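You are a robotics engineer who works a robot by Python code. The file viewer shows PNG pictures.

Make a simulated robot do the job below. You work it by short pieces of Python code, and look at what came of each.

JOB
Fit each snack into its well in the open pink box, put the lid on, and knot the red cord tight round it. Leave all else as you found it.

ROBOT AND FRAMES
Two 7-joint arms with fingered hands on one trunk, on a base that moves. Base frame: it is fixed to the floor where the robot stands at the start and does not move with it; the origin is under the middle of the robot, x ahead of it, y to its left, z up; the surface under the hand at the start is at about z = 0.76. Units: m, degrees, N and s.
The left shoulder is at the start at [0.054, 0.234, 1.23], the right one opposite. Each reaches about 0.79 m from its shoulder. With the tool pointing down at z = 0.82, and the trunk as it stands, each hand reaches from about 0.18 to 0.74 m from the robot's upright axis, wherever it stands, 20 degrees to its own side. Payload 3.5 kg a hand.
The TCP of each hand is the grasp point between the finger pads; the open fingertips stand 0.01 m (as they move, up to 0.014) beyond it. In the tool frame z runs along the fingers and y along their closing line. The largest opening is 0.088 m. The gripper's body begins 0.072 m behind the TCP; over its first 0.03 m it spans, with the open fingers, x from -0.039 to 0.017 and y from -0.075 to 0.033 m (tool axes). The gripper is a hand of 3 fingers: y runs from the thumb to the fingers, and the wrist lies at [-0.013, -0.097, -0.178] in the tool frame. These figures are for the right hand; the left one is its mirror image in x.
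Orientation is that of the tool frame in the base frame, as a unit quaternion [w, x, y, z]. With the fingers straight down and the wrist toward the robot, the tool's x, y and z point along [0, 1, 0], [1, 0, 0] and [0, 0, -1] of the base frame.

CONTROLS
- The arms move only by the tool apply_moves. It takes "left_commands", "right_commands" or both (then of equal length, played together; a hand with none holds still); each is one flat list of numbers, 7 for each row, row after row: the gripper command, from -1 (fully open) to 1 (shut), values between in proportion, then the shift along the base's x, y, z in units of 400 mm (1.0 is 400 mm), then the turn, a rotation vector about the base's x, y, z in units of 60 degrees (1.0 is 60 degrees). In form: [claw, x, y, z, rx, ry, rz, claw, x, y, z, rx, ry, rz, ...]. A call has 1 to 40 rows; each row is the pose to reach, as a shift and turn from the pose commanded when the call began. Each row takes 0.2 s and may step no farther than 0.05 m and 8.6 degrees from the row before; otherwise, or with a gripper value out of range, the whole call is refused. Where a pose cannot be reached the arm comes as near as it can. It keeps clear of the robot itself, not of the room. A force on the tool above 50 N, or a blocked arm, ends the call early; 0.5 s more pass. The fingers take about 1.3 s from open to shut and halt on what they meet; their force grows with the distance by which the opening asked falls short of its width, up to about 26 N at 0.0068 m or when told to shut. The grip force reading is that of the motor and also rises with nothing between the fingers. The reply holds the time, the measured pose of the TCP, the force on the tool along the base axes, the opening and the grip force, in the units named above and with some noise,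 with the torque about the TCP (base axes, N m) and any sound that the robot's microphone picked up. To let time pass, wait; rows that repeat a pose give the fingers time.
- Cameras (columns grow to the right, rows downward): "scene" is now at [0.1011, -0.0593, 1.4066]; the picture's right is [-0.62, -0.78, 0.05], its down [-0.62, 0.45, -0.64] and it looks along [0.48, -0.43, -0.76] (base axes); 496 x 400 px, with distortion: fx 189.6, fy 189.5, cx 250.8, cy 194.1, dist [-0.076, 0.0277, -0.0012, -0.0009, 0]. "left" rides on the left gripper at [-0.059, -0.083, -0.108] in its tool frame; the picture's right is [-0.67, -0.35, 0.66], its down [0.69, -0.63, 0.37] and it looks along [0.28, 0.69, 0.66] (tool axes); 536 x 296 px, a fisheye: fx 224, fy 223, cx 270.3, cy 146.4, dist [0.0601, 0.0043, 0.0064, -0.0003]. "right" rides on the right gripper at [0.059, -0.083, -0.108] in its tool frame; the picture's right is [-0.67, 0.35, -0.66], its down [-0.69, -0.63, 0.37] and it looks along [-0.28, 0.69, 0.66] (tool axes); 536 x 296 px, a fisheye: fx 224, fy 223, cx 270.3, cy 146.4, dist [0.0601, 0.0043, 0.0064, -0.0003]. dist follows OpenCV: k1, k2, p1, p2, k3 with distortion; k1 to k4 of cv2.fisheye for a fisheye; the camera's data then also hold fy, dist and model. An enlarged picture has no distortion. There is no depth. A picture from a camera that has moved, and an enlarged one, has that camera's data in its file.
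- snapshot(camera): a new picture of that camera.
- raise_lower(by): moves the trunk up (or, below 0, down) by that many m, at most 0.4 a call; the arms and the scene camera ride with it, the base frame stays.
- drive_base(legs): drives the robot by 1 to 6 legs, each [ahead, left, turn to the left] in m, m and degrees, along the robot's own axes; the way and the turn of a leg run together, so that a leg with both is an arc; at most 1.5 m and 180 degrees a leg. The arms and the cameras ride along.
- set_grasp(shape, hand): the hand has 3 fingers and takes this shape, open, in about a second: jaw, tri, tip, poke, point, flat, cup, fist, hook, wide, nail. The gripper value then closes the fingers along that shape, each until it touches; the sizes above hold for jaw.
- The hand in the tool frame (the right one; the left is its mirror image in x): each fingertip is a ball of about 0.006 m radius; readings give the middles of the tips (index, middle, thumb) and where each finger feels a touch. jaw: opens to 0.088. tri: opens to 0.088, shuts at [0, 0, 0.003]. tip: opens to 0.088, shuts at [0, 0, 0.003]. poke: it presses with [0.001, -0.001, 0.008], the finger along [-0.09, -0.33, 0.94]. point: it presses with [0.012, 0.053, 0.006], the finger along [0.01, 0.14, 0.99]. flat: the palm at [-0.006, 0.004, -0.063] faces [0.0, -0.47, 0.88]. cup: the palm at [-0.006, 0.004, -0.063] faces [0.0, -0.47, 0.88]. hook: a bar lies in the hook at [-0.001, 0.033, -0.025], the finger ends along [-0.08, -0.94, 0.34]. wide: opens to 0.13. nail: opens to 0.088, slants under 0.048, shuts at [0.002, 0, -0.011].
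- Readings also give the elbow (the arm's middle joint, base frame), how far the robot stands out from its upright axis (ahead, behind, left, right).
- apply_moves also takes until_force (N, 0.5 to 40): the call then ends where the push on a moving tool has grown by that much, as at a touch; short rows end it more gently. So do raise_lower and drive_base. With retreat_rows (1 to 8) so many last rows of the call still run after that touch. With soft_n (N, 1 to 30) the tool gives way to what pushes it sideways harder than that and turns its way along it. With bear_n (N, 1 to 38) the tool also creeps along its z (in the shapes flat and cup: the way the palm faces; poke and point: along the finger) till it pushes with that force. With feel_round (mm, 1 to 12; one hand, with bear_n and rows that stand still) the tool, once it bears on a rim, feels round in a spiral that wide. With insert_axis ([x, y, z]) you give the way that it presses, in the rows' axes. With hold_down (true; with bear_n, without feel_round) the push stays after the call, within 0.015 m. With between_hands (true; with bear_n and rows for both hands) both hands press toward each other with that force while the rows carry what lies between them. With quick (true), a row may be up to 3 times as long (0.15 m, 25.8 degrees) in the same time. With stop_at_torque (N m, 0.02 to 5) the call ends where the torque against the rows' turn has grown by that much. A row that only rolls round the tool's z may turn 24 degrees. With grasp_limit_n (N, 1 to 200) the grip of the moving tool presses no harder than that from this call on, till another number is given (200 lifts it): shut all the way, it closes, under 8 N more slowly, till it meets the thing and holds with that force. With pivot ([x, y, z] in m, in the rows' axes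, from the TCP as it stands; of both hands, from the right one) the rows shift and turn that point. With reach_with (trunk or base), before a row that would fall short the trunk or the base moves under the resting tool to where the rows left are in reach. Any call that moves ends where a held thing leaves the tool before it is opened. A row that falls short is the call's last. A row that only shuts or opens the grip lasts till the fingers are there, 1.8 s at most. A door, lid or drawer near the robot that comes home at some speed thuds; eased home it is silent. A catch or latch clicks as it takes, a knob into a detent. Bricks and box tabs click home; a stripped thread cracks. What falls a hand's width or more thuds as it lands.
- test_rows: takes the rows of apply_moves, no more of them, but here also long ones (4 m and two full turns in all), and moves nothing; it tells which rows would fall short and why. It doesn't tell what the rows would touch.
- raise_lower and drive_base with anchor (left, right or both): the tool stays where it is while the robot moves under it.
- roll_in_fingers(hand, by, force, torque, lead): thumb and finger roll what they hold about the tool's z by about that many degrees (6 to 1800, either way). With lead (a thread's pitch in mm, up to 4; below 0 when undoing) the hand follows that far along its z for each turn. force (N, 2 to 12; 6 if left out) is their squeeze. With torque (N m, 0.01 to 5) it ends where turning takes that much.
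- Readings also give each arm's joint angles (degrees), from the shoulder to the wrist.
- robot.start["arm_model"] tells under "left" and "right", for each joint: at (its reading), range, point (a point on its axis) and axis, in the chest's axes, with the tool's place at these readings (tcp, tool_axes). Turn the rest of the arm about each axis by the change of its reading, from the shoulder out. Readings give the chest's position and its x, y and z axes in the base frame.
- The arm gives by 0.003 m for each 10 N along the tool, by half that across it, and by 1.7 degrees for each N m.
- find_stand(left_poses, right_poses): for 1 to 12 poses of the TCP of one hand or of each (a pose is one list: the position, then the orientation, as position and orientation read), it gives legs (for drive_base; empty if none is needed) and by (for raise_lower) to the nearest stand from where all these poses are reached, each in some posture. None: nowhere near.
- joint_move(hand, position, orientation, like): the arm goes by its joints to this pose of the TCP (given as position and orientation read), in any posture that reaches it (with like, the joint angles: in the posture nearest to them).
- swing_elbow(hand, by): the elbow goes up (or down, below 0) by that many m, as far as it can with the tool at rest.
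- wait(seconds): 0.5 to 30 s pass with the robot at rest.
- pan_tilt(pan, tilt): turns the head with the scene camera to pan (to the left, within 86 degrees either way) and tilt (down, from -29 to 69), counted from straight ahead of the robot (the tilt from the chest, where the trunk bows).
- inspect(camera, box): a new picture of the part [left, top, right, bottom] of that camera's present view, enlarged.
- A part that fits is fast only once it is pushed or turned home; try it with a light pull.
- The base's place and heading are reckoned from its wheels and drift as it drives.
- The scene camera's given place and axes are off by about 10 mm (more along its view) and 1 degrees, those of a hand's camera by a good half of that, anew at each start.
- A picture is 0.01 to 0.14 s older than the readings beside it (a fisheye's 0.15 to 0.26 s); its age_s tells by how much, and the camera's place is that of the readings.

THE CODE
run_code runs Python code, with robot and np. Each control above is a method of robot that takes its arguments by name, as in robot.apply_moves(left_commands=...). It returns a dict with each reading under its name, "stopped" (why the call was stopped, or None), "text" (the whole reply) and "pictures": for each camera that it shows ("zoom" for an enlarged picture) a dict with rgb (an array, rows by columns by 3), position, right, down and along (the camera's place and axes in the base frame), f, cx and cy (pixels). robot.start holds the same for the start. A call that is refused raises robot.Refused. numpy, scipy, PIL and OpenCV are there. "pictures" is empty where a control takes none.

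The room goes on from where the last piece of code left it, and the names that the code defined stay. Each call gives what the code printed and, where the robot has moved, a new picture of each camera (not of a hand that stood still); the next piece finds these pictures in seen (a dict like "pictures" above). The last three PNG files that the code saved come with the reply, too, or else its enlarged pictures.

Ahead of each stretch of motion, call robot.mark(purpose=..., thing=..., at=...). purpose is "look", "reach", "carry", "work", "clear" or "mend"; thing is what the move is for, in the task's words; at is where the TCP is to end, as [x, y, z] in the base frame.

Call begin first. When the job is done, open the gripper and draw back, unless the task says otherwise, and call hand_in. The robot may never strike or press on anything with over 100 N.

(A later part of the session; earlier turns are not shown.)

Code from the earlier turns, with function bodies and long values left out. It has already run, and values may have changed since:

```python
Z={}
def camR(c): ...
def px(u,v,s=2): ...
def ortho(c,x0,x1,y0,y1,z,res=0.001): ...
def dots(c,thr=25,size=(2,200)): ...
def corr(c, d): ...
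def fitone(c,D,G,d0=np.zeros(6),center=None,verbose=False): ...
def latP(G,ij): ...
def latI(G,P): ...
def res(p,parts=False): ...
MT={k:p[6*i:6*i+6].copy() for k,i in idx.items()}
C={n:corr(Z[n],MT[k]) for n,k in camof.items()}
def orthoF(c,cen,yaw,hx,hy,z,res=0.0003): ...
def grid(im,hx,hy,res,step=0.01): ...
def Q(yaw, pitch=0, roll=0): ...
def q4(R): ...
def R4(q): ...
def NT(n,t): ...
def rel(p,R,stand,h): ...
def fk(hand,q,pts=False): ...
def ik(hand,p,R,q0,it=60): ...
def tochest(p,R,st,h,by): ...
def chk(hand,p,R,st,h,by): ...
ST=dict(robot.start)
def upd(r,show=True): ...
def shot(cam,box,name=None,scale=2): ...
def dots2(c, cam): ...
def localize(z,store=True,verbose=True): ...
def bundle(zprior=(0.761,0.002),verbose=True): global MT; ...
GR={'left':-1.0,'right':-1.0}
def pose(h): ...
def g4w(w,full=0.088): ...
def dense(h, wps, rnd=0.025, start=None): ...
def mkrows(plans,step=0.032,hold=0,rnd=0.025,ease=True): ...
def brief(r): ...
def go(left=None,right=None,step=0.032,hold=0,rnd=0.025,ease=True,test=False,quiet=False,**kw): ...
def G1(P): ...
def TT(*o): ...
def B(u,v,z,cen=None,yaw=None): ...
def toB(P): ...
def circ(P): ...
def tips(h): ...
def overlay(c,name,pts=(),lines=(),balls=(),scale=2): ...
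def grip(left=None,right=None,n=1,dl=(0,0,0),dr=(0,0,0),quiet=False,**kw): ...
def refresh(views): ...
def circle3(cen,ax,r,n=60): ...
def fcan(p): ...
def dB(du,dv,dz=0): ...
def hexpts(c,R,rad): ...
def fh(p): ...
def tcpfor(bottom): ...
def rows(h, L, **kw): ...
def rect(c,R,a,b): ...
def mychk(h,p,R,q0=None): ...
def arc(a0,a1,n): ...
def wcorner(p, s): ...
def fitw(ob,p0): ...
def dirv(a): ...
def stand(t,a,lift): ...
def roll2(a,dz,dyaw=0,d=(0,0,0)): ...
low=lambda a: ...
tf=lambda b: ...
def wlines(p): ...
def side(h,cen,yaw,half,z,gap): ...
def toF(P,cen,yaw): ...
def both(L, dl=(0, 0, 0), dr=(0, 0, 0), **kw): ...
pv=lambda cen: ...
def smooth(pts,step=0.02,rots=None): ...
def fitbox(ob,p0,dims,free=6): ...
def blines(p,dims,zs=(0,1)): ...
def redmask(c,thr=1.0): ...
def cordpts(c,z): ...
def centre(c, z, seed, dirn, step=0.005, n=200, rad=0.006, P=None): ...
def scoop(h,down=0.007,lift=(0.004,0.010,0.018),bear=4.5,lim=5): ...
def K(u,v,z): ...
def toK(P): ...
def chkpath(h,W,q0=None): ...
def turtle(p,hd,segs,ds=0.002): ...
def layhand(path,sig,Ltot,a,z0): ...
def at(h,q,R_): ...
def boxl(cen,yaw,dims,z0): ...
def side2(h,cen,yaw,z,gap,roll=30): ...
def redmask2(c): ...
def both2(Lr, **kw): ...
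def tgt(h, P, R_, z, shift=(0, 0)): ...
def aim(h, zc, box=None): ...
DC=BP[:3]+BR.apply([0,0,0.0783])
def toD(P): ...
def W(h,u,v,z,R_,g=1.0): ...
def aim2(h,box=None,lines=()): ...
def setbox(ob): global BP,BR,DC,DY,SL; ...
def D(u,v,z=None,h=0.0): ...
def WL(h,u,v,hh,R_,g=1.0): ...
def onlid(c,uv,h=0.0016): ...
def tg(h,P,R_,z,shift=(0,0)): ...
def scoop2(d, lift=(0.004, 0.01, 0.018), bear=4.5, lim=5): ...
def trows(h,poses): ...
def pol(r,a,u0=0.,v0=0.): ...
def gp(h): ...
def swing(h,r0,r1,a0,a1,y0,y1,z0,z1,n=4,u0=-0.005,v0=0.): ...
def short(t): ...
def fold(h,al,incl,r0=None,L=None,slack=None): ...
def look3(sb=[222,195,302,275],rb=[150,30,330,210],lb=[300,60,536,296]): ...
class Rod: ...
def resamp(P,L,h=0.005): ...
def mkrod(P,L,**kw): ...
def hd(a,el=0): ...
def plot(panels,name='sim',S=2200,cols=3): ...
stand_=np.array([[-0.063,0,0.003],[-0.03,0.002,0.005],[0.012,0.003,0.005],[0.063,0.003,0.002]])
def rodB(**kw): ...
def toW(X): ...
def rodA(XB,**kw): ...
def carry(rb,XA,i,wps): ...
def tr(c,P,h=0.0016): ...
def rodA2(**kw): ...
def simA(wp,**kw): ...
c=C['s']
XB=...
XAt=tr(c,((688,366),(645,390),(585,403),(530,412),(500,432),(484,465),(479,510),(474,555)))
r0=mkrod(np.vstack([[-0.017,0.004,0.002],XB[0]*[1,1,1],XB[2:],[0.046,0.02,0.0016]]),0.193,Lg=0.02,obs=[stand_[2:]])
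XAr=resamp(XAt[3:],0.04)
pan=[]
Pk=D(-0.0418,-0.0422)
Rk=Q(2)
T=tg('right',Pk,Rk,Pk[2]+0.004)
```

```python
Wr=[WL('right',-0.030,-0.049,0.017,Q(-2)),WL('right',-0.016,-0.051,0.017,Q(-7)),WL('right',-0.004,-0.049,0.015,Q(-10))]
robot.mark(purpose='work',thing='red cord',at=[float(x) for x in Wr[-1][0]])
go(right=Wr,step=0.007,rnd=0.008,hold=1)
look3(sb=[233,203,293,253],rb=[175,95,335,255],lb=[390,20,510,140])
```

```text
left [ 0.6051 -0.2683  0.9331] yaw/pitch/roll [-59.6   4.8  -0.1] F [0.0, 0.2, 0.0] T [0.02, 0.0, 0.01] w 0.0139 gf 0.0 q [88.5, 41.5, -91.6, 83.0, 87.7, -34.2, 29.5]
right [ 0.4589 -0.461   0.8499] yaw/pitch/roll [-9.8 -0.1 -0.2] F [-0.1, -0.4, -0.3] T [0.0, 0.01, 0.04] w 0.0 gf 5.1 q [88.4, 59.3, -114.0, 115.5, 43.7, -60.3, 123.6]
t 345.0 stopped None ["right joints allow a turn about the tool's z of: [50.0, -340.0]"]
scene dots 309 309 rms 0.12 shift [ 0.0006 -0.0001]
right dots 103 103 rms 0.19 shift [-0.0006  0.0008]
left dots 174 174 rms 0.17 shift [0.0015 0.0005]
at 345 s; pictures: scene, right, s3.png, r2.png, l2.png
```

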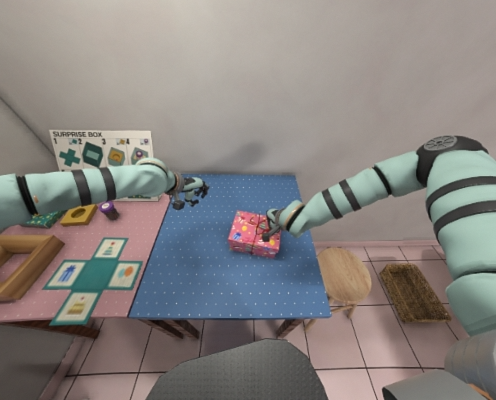

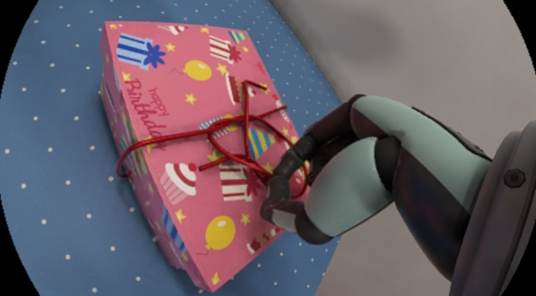

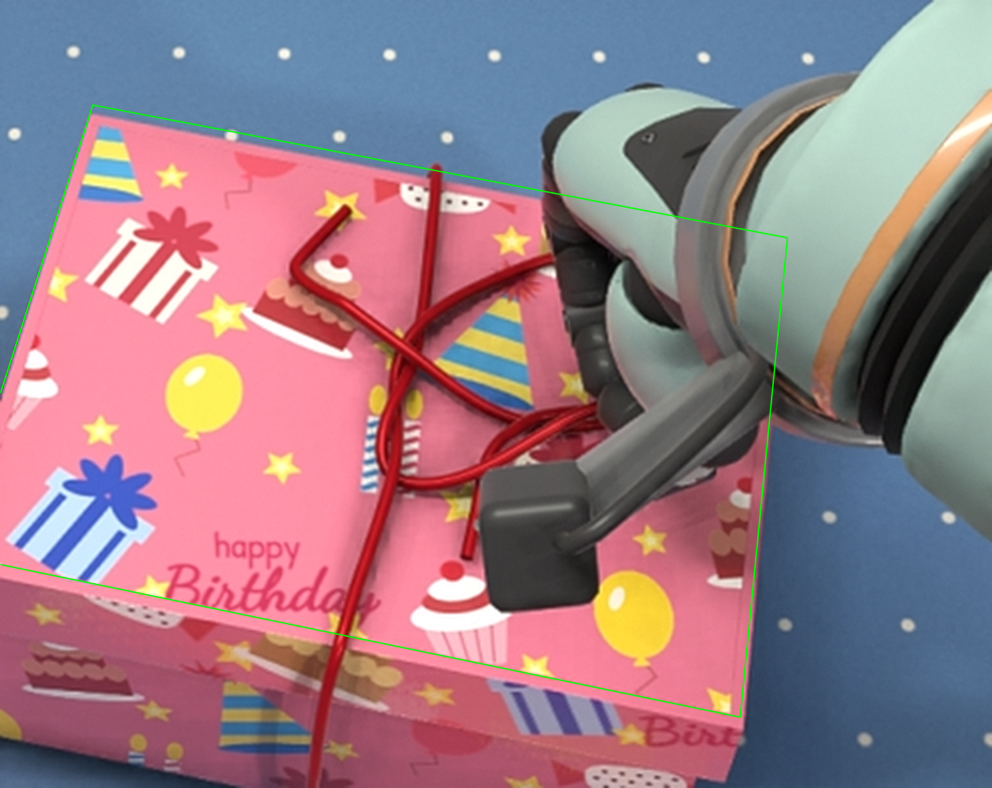

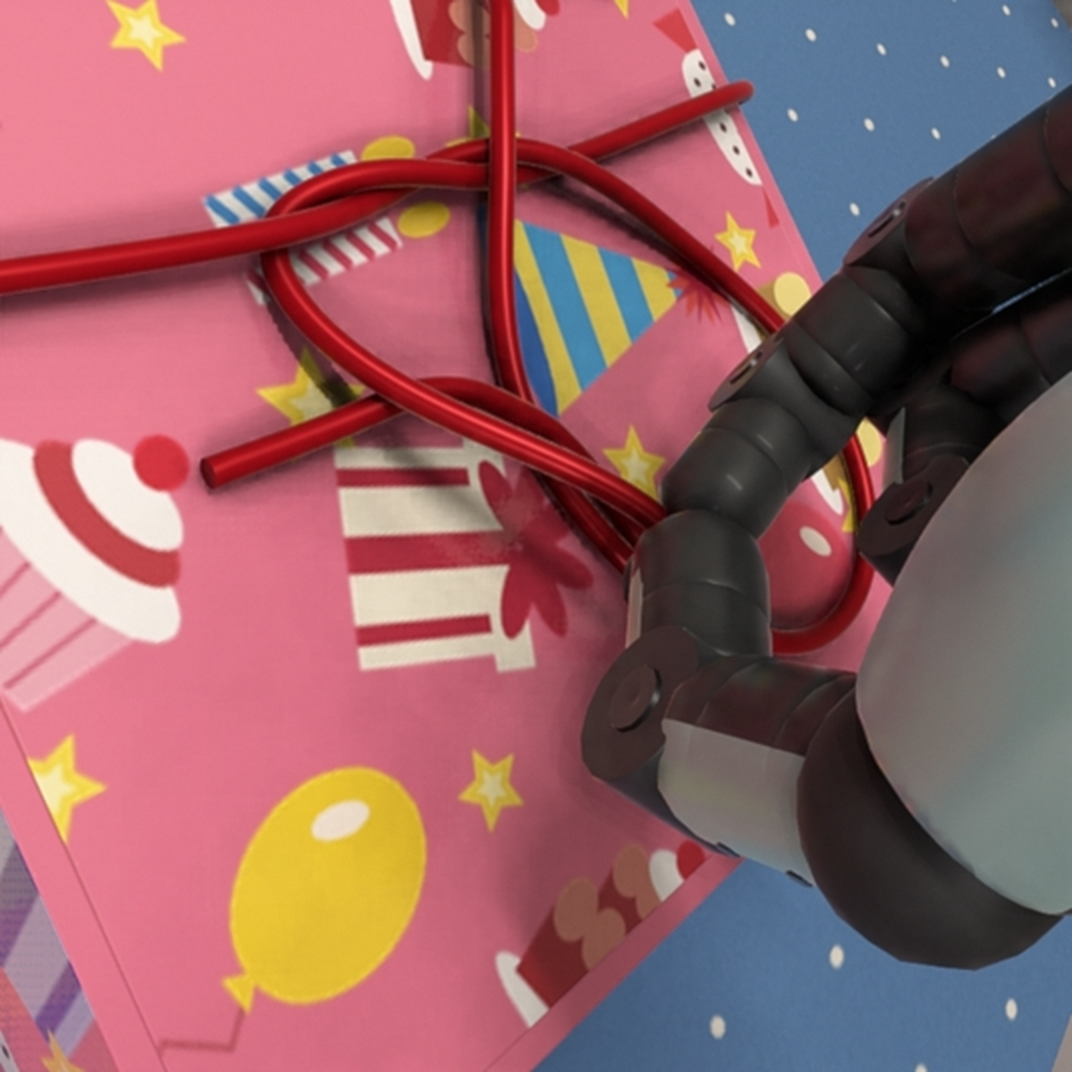

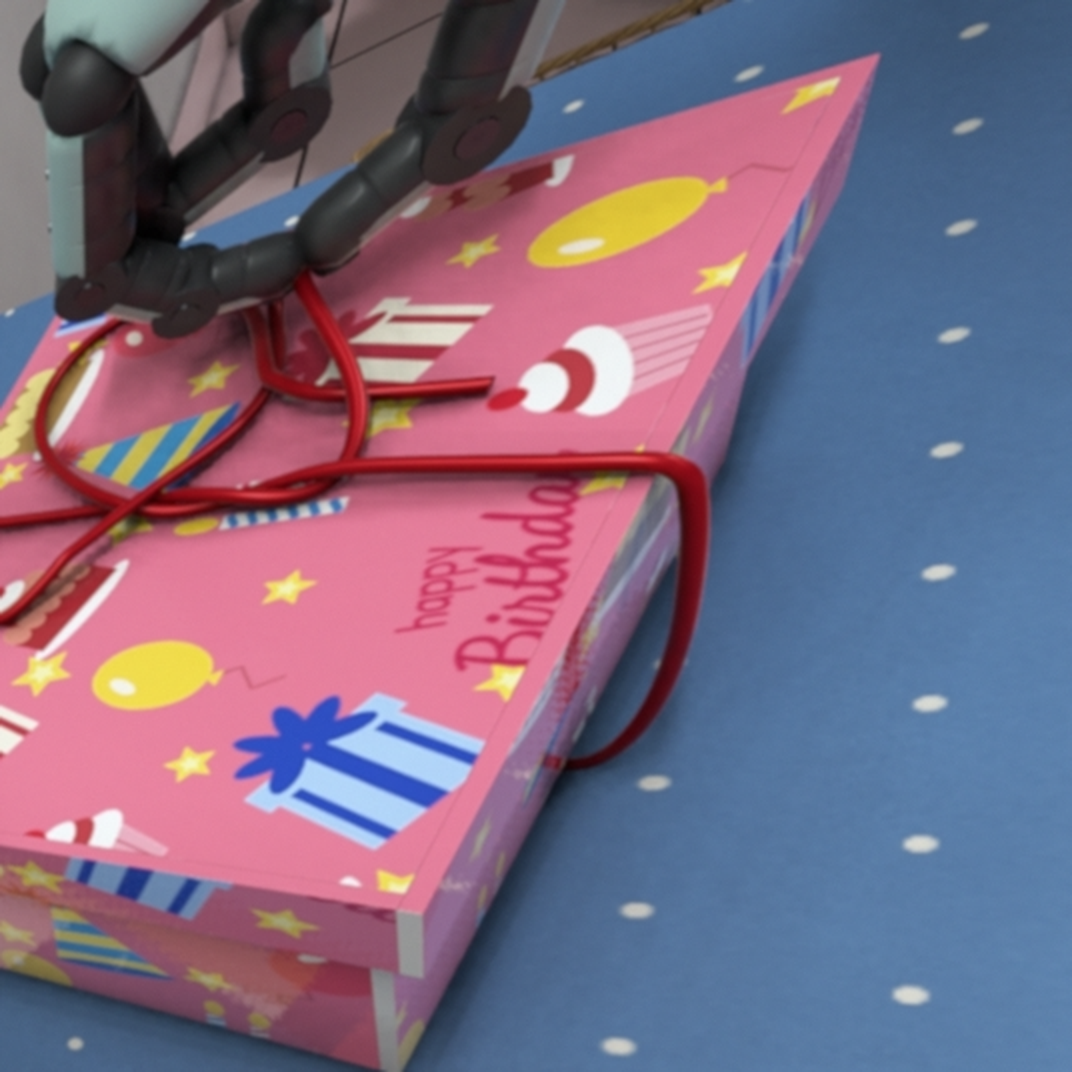

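```python
go(right=[WL('right',0.004,-0.052,0.013,Q(-10))],step=0.005,quiet=True)
g=g4w(0.016); grip(right=g,n=1,grasp_limit_n=8)
Wr=[WL('right',0.004,-0.052,0.032,Q(-8),g),WL('right',-0.018,-0.04,0.04,Q(25),g),WL('right',-0.034,-0.028,0.032,Q(52),g4w(0.012))]
robot.mark(purpose='reach',thing='red cord',at=[float(x) for x in Wr[-1][0]])
go(right=Wr,step=0.028,rnd=0.01)
look3(sb=[233,203,293,253],rb=[195,95,335,235],lb=[390,20,510,140])
```

```text
left [ 0.6051 -0.2683  0.933 ] yaw/pitch/roll [-59.6   4.8  -0.1] F [-0.1, -1.0, -0.8] T [-0.01, 0.05, 0.02] w 0.0139 gf 0.1 q [88.5, 41.5, -91.6, 83.0, 87.7, -34.2, 29.4]
right [ 0.4614 -0.4682  0.8474] yaw/pitch/roll [-10.1  -0.    0.3] F [0.5, -0.6, -0.5] T [-0.02, 0.0, -0.02] w 0.0154 gf 0.0 q [87.9, 59.9, -113.9, 114.4, 43.0, -58.5, 122.8]
t 346.7 stopped None ['left_mean force: [0.1, 0.15, 0.19]', 'right_mean force: [0.08, 0.21, 0.15]', "right joints allow a turn about the tool's z of: [50.0, -340.0]"]
left [ 0.6052 -0.2682  0.933 ] yaw/pitch/roll [-59.6   4.8  -0.1] F [-0.5, -0.7, -0.5] T [0.0, 0.02, -0.02] w 0.0139 gf 0.0 q [88.9, 41.8, -91.6, 83.4, 87.7, -34.5, 29.8]
right [ 0.4489 -0.4218  0.8697] yaw/pitch/roll [51.7  0.  -0.1] F [-0.2, -0.2, 0.0] T [-0.03, 0.03, -0.01] w 0.0113 gf 0.0 q [104.8, 56.6, -133.8, 107.1, 24.9, 2.2, 67.6]
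t 349.8 stopped None ["right joints allow a turn about the tool's z of: [100.0, -290.0]"]
scene dots 302 302 rms 0.12 shift [ 0.0006 -0.0001]
right dots 150 150 rms 0.18 shift [ 0.0004 -0.0047]
left dots 174 174 rms 0.17 shift [0.0014 0.0004]
at 350 s; pictures: scene, right, s3.png, r2.png, l2.png
```

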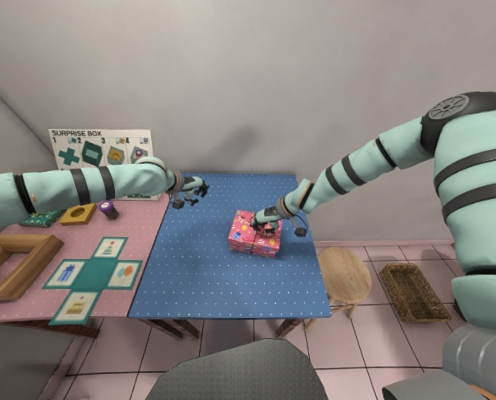

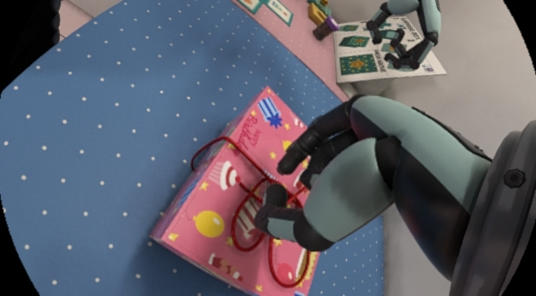

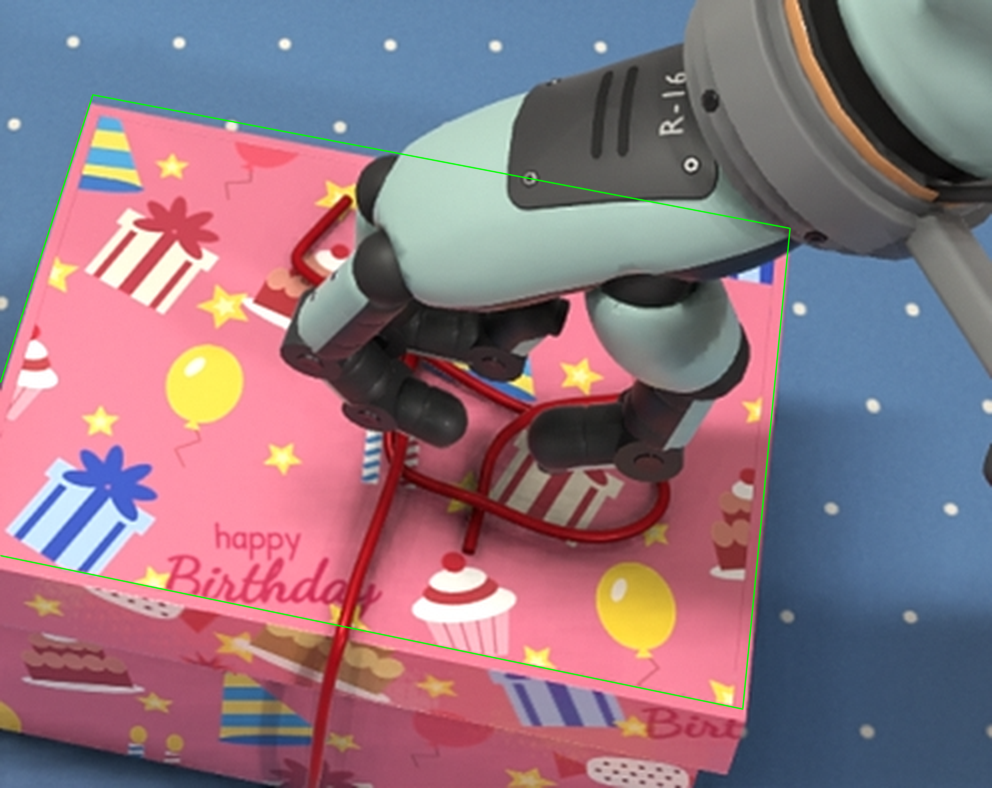

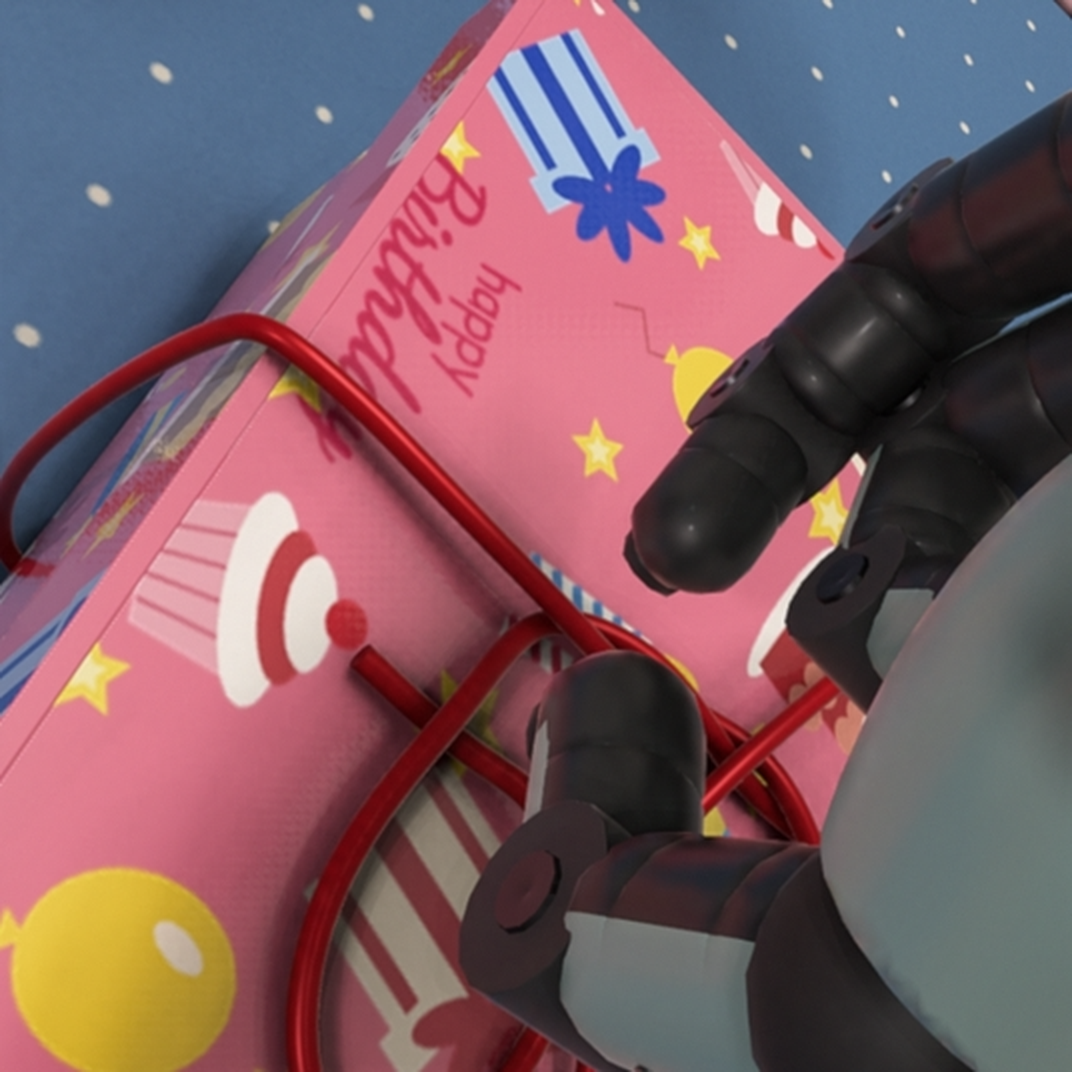

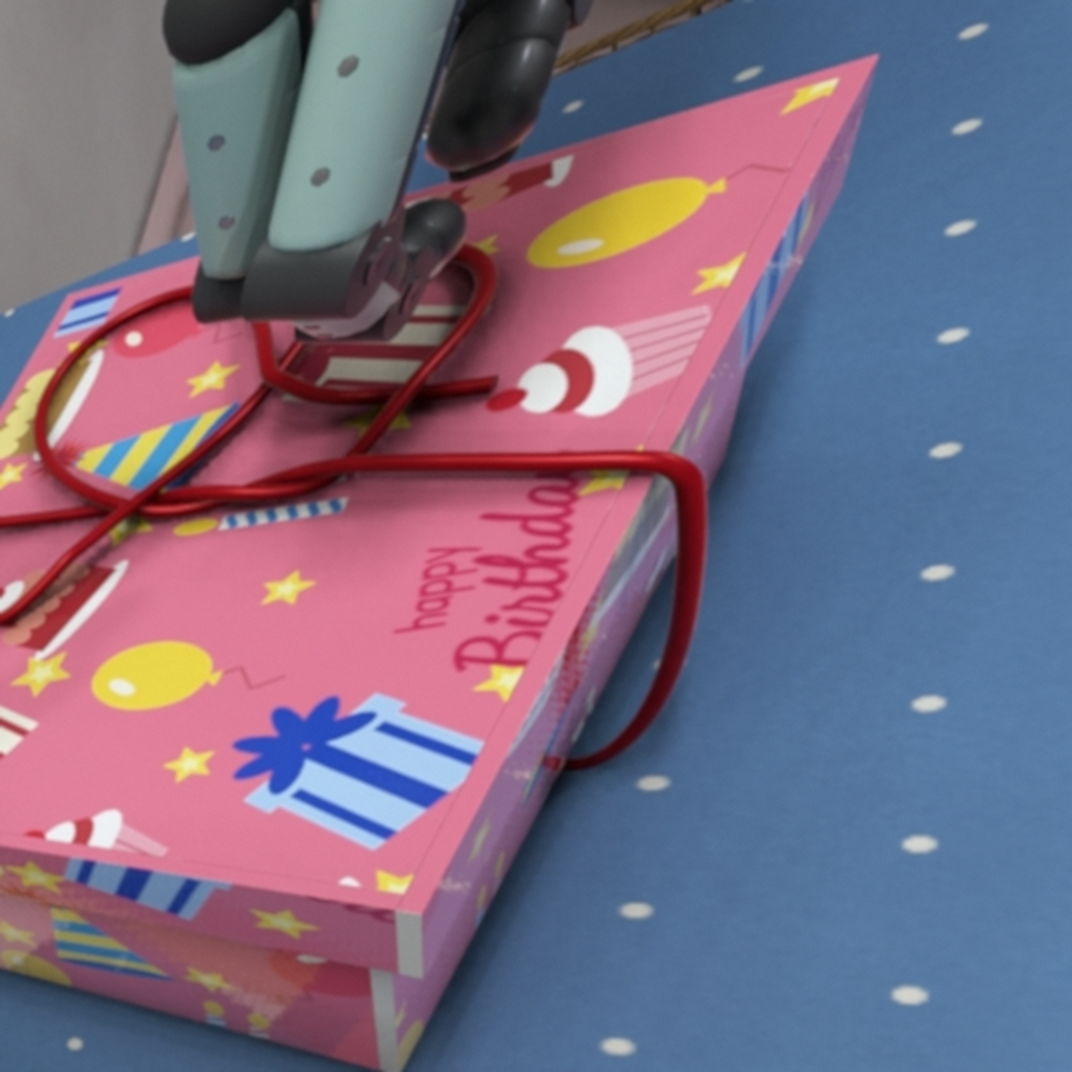

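```python
setbox([('s',(1,1,1),91,104),('s',(1,-1,1),790,231),('s',(-1,-1,1),747,712),('l',(-1,-1,1),877,55),('l',(-1,1,1),420,912)])
p,R_=pose('right'); z=corr(Z['r'],MT['right']); c=C['r']; dR=camR(c)@camR(z).T
def totool(P): return R_.inv().apply(z['position']+dR.T@(P-c['position'])-p)
for nm,o in (('index DIP screw',(('s',367,417),('r',735,378))),('thumb IP screw',(('s',647,459),('r',528,890))),('index tip',(('s',442,420),('r',690,535),('l',435,228))),('thumb tip',(('s',555,440),('r',620,725),('l',480,122))),('index nail',(('s',448,446),('r',645,570)))):
    t=TT(*o); print(nm,t[1],np.round(totool(t[0]),4))
print(ST['right_fingertips'])
for nm,o in (('A tip',(('s',469,552),('r',360,657),('l',496,383))),('X1',(('s',478,500),('r',440,732),('l',400,392))),('B root',(('s',402,474),('r',545,622),('l',355,462))),('stand',(('s',372,545),('r',415,462)))):
    t=TT(*o); q=toD(t[0])[0]; print(nm,t[1],np.round([q[0],q[1],q[2]-DC[2]-q[1]*SL],4))
print('B leg',np.round(onlid(C['s'],[px(*p) for p in ((520,522),(565,537),(620,535),(660,510))],h=0.002),4)[:,:2].tolist())
for y in (-127,-115,-105):
    print(y,short(trows('left',[WL('left',-0.03,0.08,0.08,Q(y))[:2]])))
    chkpath('left',[WL('left',-0.035,-0.024,0.002,Q(y))])
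```

```text
res mm 0.44 1.28 origin [ 0.4891 -0.4183  0.7661] ypr [-35.9691  -0.1982   1.7983]
lid centre [ 0.4874 -0.4201  0.8443] slope 0.0314
index DIP screw [0.0013, 0.0013] [ 0.0081  0.028  -0.0151]
thumb IP screw [0.0005, 0.0005] [ 0.0074 -0.029  -0.0192]
index tip [0.0015, 0.0015, 0.0009] [ 0.0049  0.0117 -0.0142]
thumb tip [0.0013, 0.0007, 0.0006] [ 0.0034 -0.0101 -0.0143]
index nail [0.002, 0.002] [ 0.0034  0.0114 -0.0051]
[[0.0026, 0.0114, -0.0101], [-0.008, -0.0033, -0.0401], [0.0021, -0.0126, -0.011]]
A tip [0.0005, 0.0006, 0.0002] [-0.0381 -0.0225  0.0015]
X1 [0.0003, 0.0004, 0.0006] [-0.0257 -0.0231  0.0021]
B root [0.0007, 0.0018, 0.0011] [-0.0234 -0.0061  0.0036]
stand [0.0001, 0.0001] [-0.0442 -0.0027  0.0057]
B leg [[-0.0292, -0.0324], [-0.0307, -0.0423], [-0.0275, -0.0538], [-0.0195, -0.0615]]
-127 every row is in reach
left [-0.035 -0.022  0.839] err 0.0001 q [ 80.  -2. -76.  36. 132. -72. -56.] elb [ 0.375 -0.113  1.097]
-115 every row is in reach
left [-0.035 -0.021  0.839] err 0.0 q [ 79.   4. -80.  49. 124. -58. -41.] elb [ 0.393 -0.084  1.098]
-105 every row is in reach
left [-0.034 -0.021  0.839] err 0.0001 q [ 80.   8. -84.  58. 116. -48. -27.] elb [ 0.403 -0.069  1.105]
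at 350 s; pictures: scene
```

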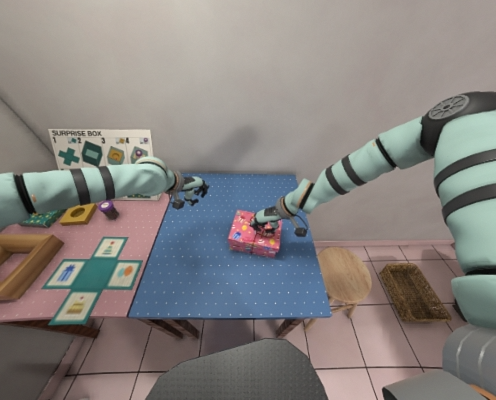

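```python
Pk=D(-0.044,-0.0222); Rk=Q(73)
T=tg('right',Pk,Rk,Pk[2]+0.004)
robot.mark(purpose='reach',thing='red cord',at=[float(x) for x in T])
go(right=[(T+[0,0,0.008],Rk,g4w(0.0125)),(T,Rk,g4w(0.0125))],step=0.02,rnd=0.006,hold=1)
aim2('right',lines=[np.array([D(-0.05,-0.0222,h=0.0016),D(-0.02,-0.0222,h=0.0016)])])
```

```text
left [ 0.6052 -0.2682  0.933 ] yaw/pitch/roll [-59.6   4.8  -0.1] F [0.6, 0.3, 0.6] T [0.02, 0.03, -0.01] w 0.0139 gf 0.0 q [88.9, 41.8, -91.6, 83.5, 87.6, -34.5, 29.8]
right [ 0.4409 -0.4137  0.848 ] yaw/pitch/roll [73.4  0.1 -0.1] F [-1.0, 0.7, -1.1] T [0.02, 0.0, 0.0] w 0.0114 gf 0.0 q [103.5, 49.6, -137.1, 98.1, 12.0, 21.6, 56.1]
t 351.6 stopped None ["right joints allow a turn about the tool's z of: [120.0, -260.0]"]
right dots 132 132 rms 0.16 shift [0.     0.0005]
tips in D [[-0.0481 -0.013   0.8601]
 [-0.0397 -0.0355  0.8609]]
at 352 s; pictures: scene, right, ovR.png
```

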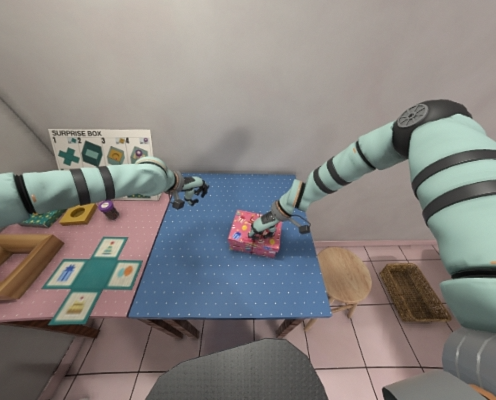

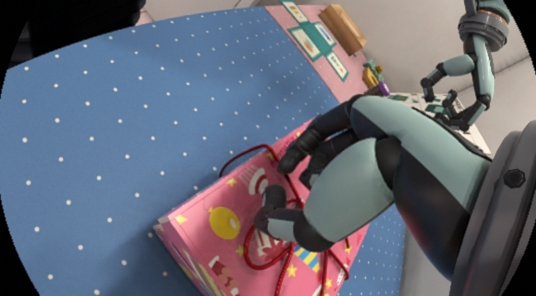

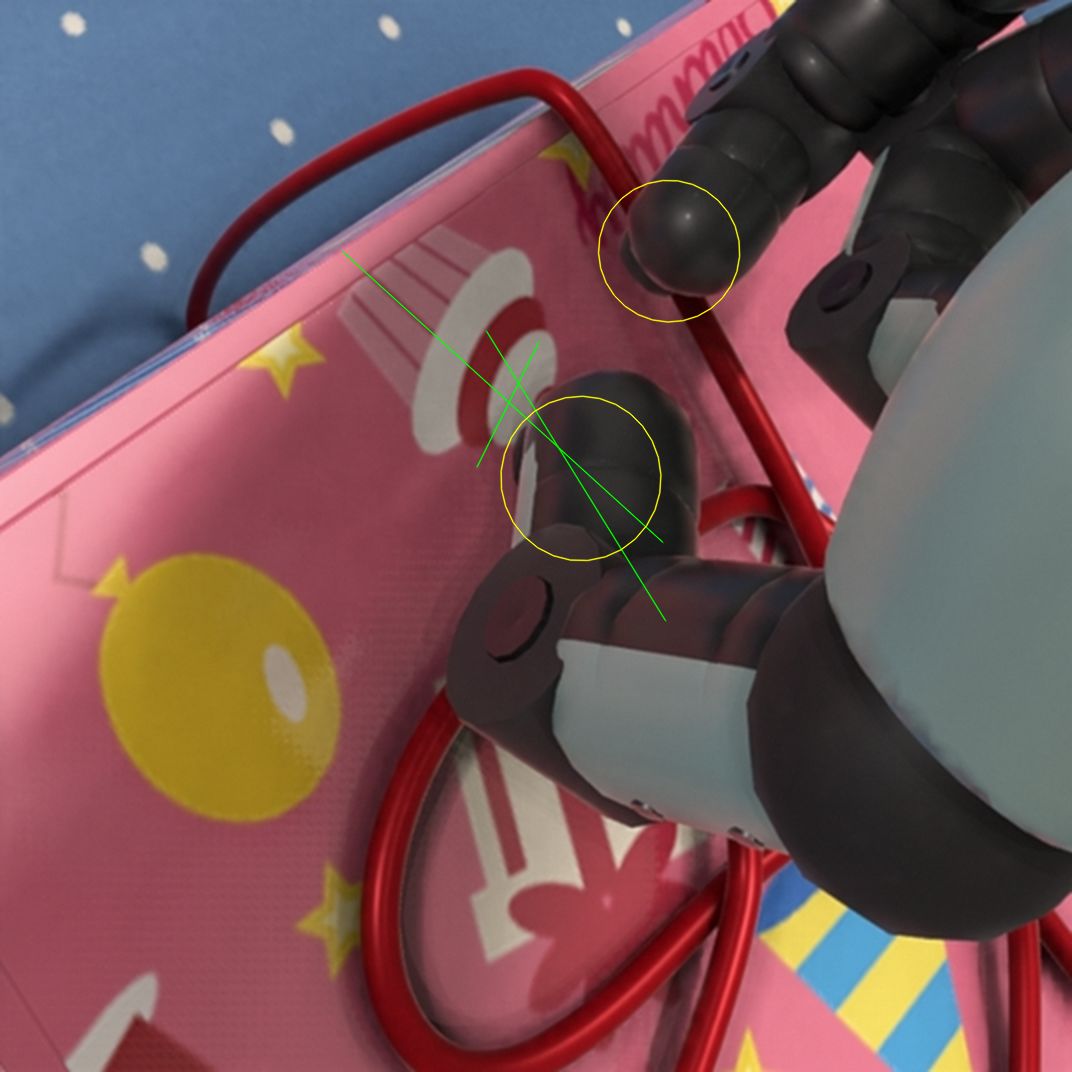

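```python
p,R_=pose('right'); eu=D(1,0,0)-D(0,0,0); ev=D(0,1,0)-D(0,0,0)
p1=np.r_[(p+0.0006*ev)[:2],0.8381]; p2=p1+0.0175*eu
robot.mark(purpose='reach',thing='red cord',at=[float(x) for x in p2])
go(right=[(p1,R_,GR['right']),(p2,R_,GR['right'])],step=0.004,rnd=0.002,hold=2)
aim2('right'); refresh([('s','scene',[140,165,340,320],[246,218,276,248]),('l','left',[150,0,480,296],[410,35,480,105])]); overlay(C['s'],'s3'); overlay(C['l'],'l2')
```

```text
left [ 0.6052 -0.2682  0.9331] yaw/pitch/roll [-59.6   4.8  -0.1] F [1.1, -0.7, -0.5] T [0.01, 0.0, -0.02] w 0.0139 gf 0.1 q [88.9, 41.8, -91.6, 83.5, 87.6, -34.5, 29.8]
right [ 0.4555 -0.4223  0.8371] yaw/pitch/roll [73.3  0.1 -0.1] F [-0.2, -0.7, -0.3] T [0.01, 0.0, 0.05] w 0.0114 gf 0.1 q [101.4, 48.2, -137.0, 92.8, 10.8, 25.4, 55.2]
t 353.8 stopped None ['left_mean force: [0.1, 0.01, 0.06]', 'right_mean force: [0.11, 0.36, 0.11]', "right joints allow a turn about the tool's z of: [130.0, -260.0]"]
right dots 125 125 rms 0.18 shift [-0.0009 -0.0026]
tips in D [[-0.0299 -0.0131  0.8465]
 [-0.0216 -0.0356  0.8473]]
scene dots 305 305 rms 0.12 shift [ 0.0006 -0.    ]
left dots 174 174 rms 0.17 shift [0.0014 0.0004]
at 354 s; pictures: scene, right, ovR.png, s3.png, l2.png
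```

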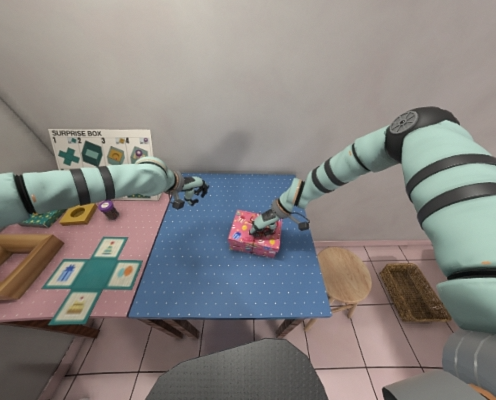

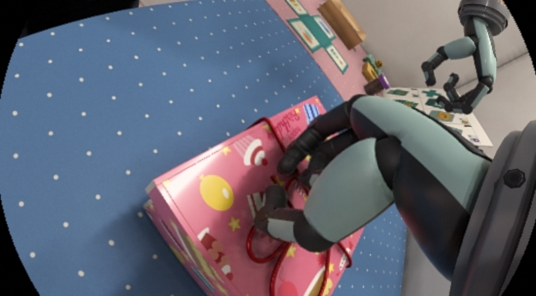

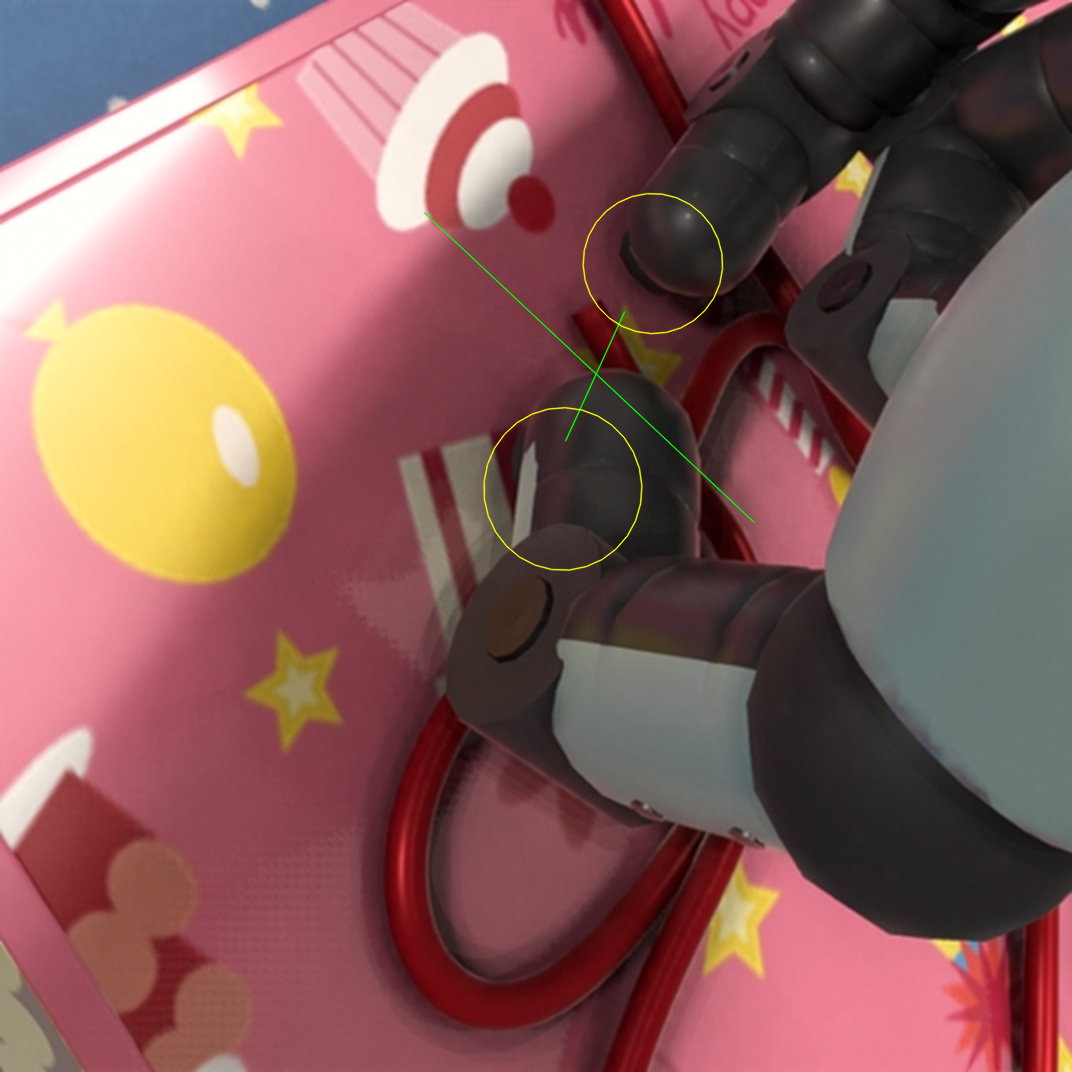

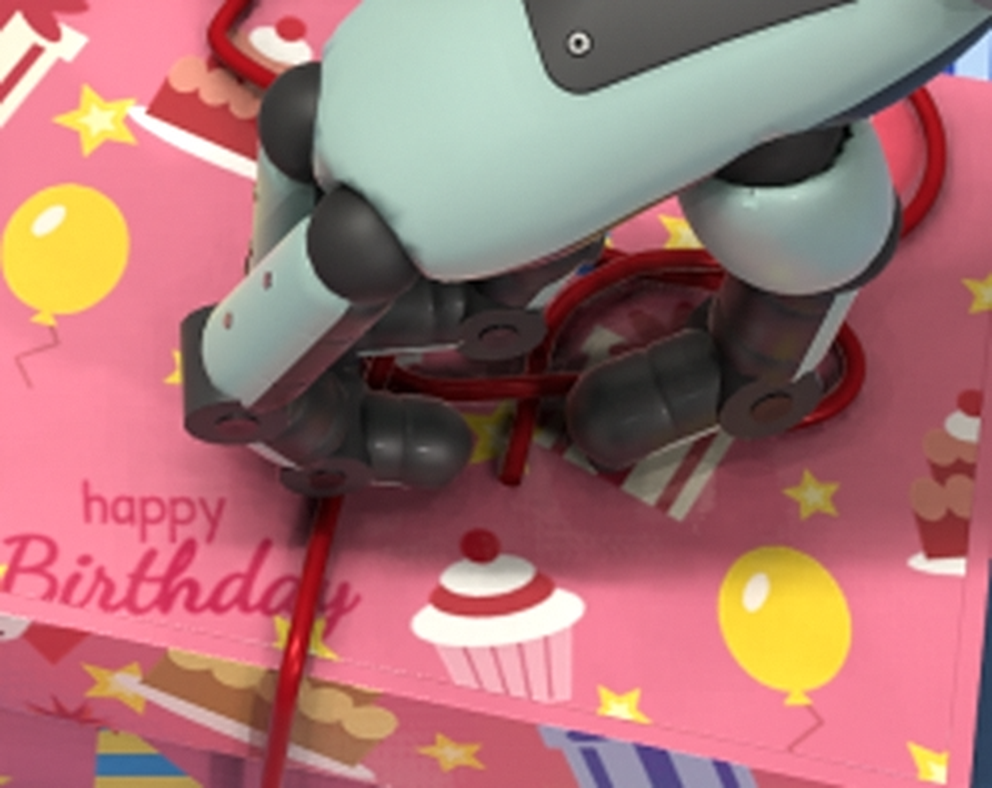

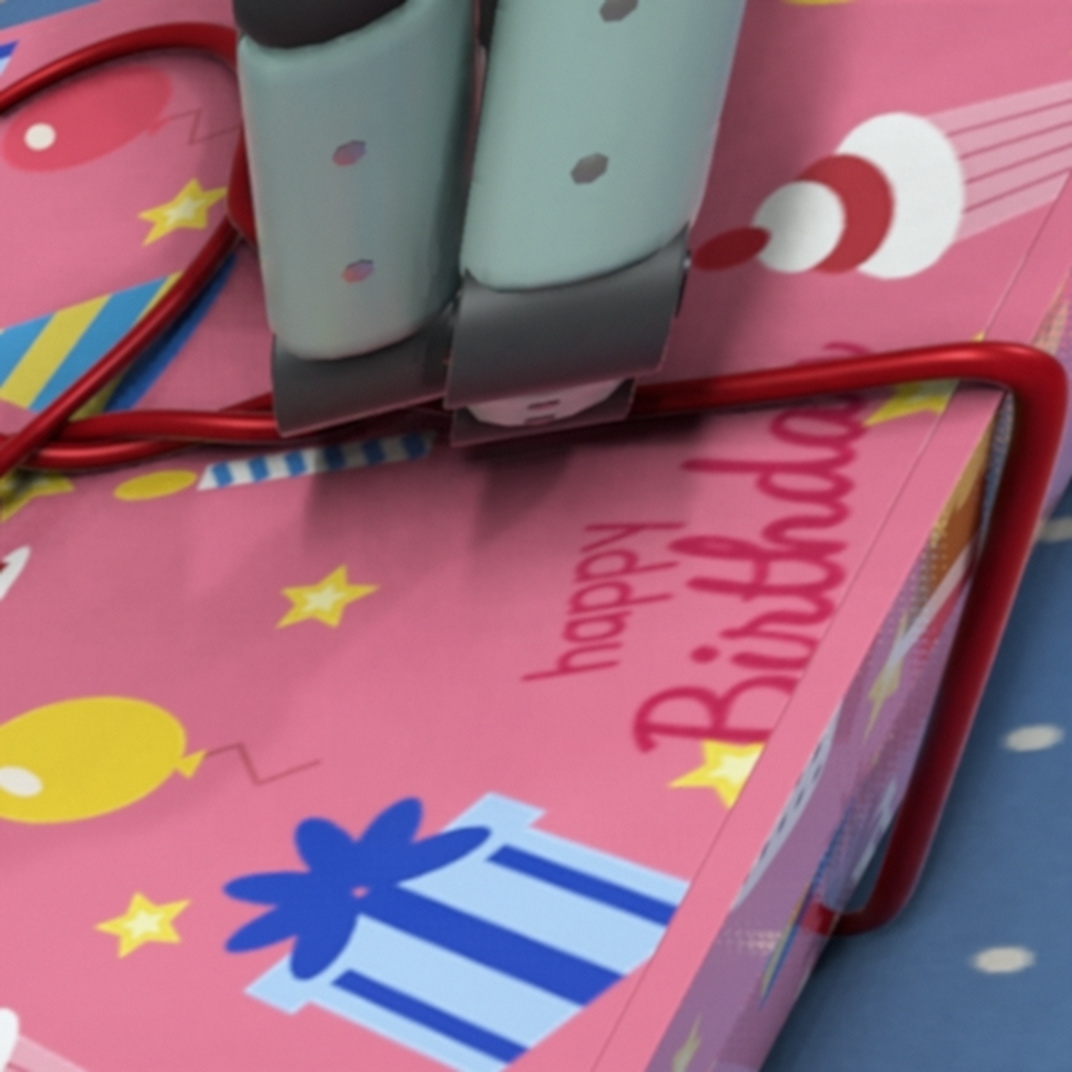

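```python
p,R_=pose('right'); p2=np.r_[(p+0.003*eu+0.0005*ev)[:2],0.8383]
go(right=[(p2,Q(66),GR['right'])],step=0.012,hold=2)
aim2('right'); refresh([('s','scene',[140,165,340,320],[246,218,276,248])]); overlay(C['s'],'s3')
```

```text
left [ 0.6052 -0.2681  0.933 ] yaw/pitch/roll [-59.6   4.8  -0.1] F [-0.6, 0.2, 1.3] T [0.05, 0.05, 0.04] w 0.0139 gf 0.1 q [88.9, 41.8, -91.6, 83.4, 87.7, -34.5, 29.8]
right [ 0.4581 -0.4243  0.8395] yaw/pitch/roll [66.  -0.3  0.3] F [-0.2, -0.4, -0.8] T [-0.02, 0.0, -0.05] w 0.0114 gf 0.1 q [101.5, 49.4, -136.3, 95.2, 15.5, 18.9, 59.4]
t 355.2 stopped None ['left_mean force: [0.0, 0.05, -0.35]', 'right_mean force: [0.0, 0.05, 0.05]', "right joints allow a turn about the tool's z of: [120.0, -270.0]"]
right dots 142 142 rms 0.18 shift [-0.0011 -0.0008]
tips in D [[-0.026  -0.0105  0.8486]
 [-0.0205 -0.0339  0.8496]]
scene dots 304 304 rms 0.12 shift [ 0.0006 -0.    ]
at 355 s; pictures: scene, right, ovR.png, s3.png
```

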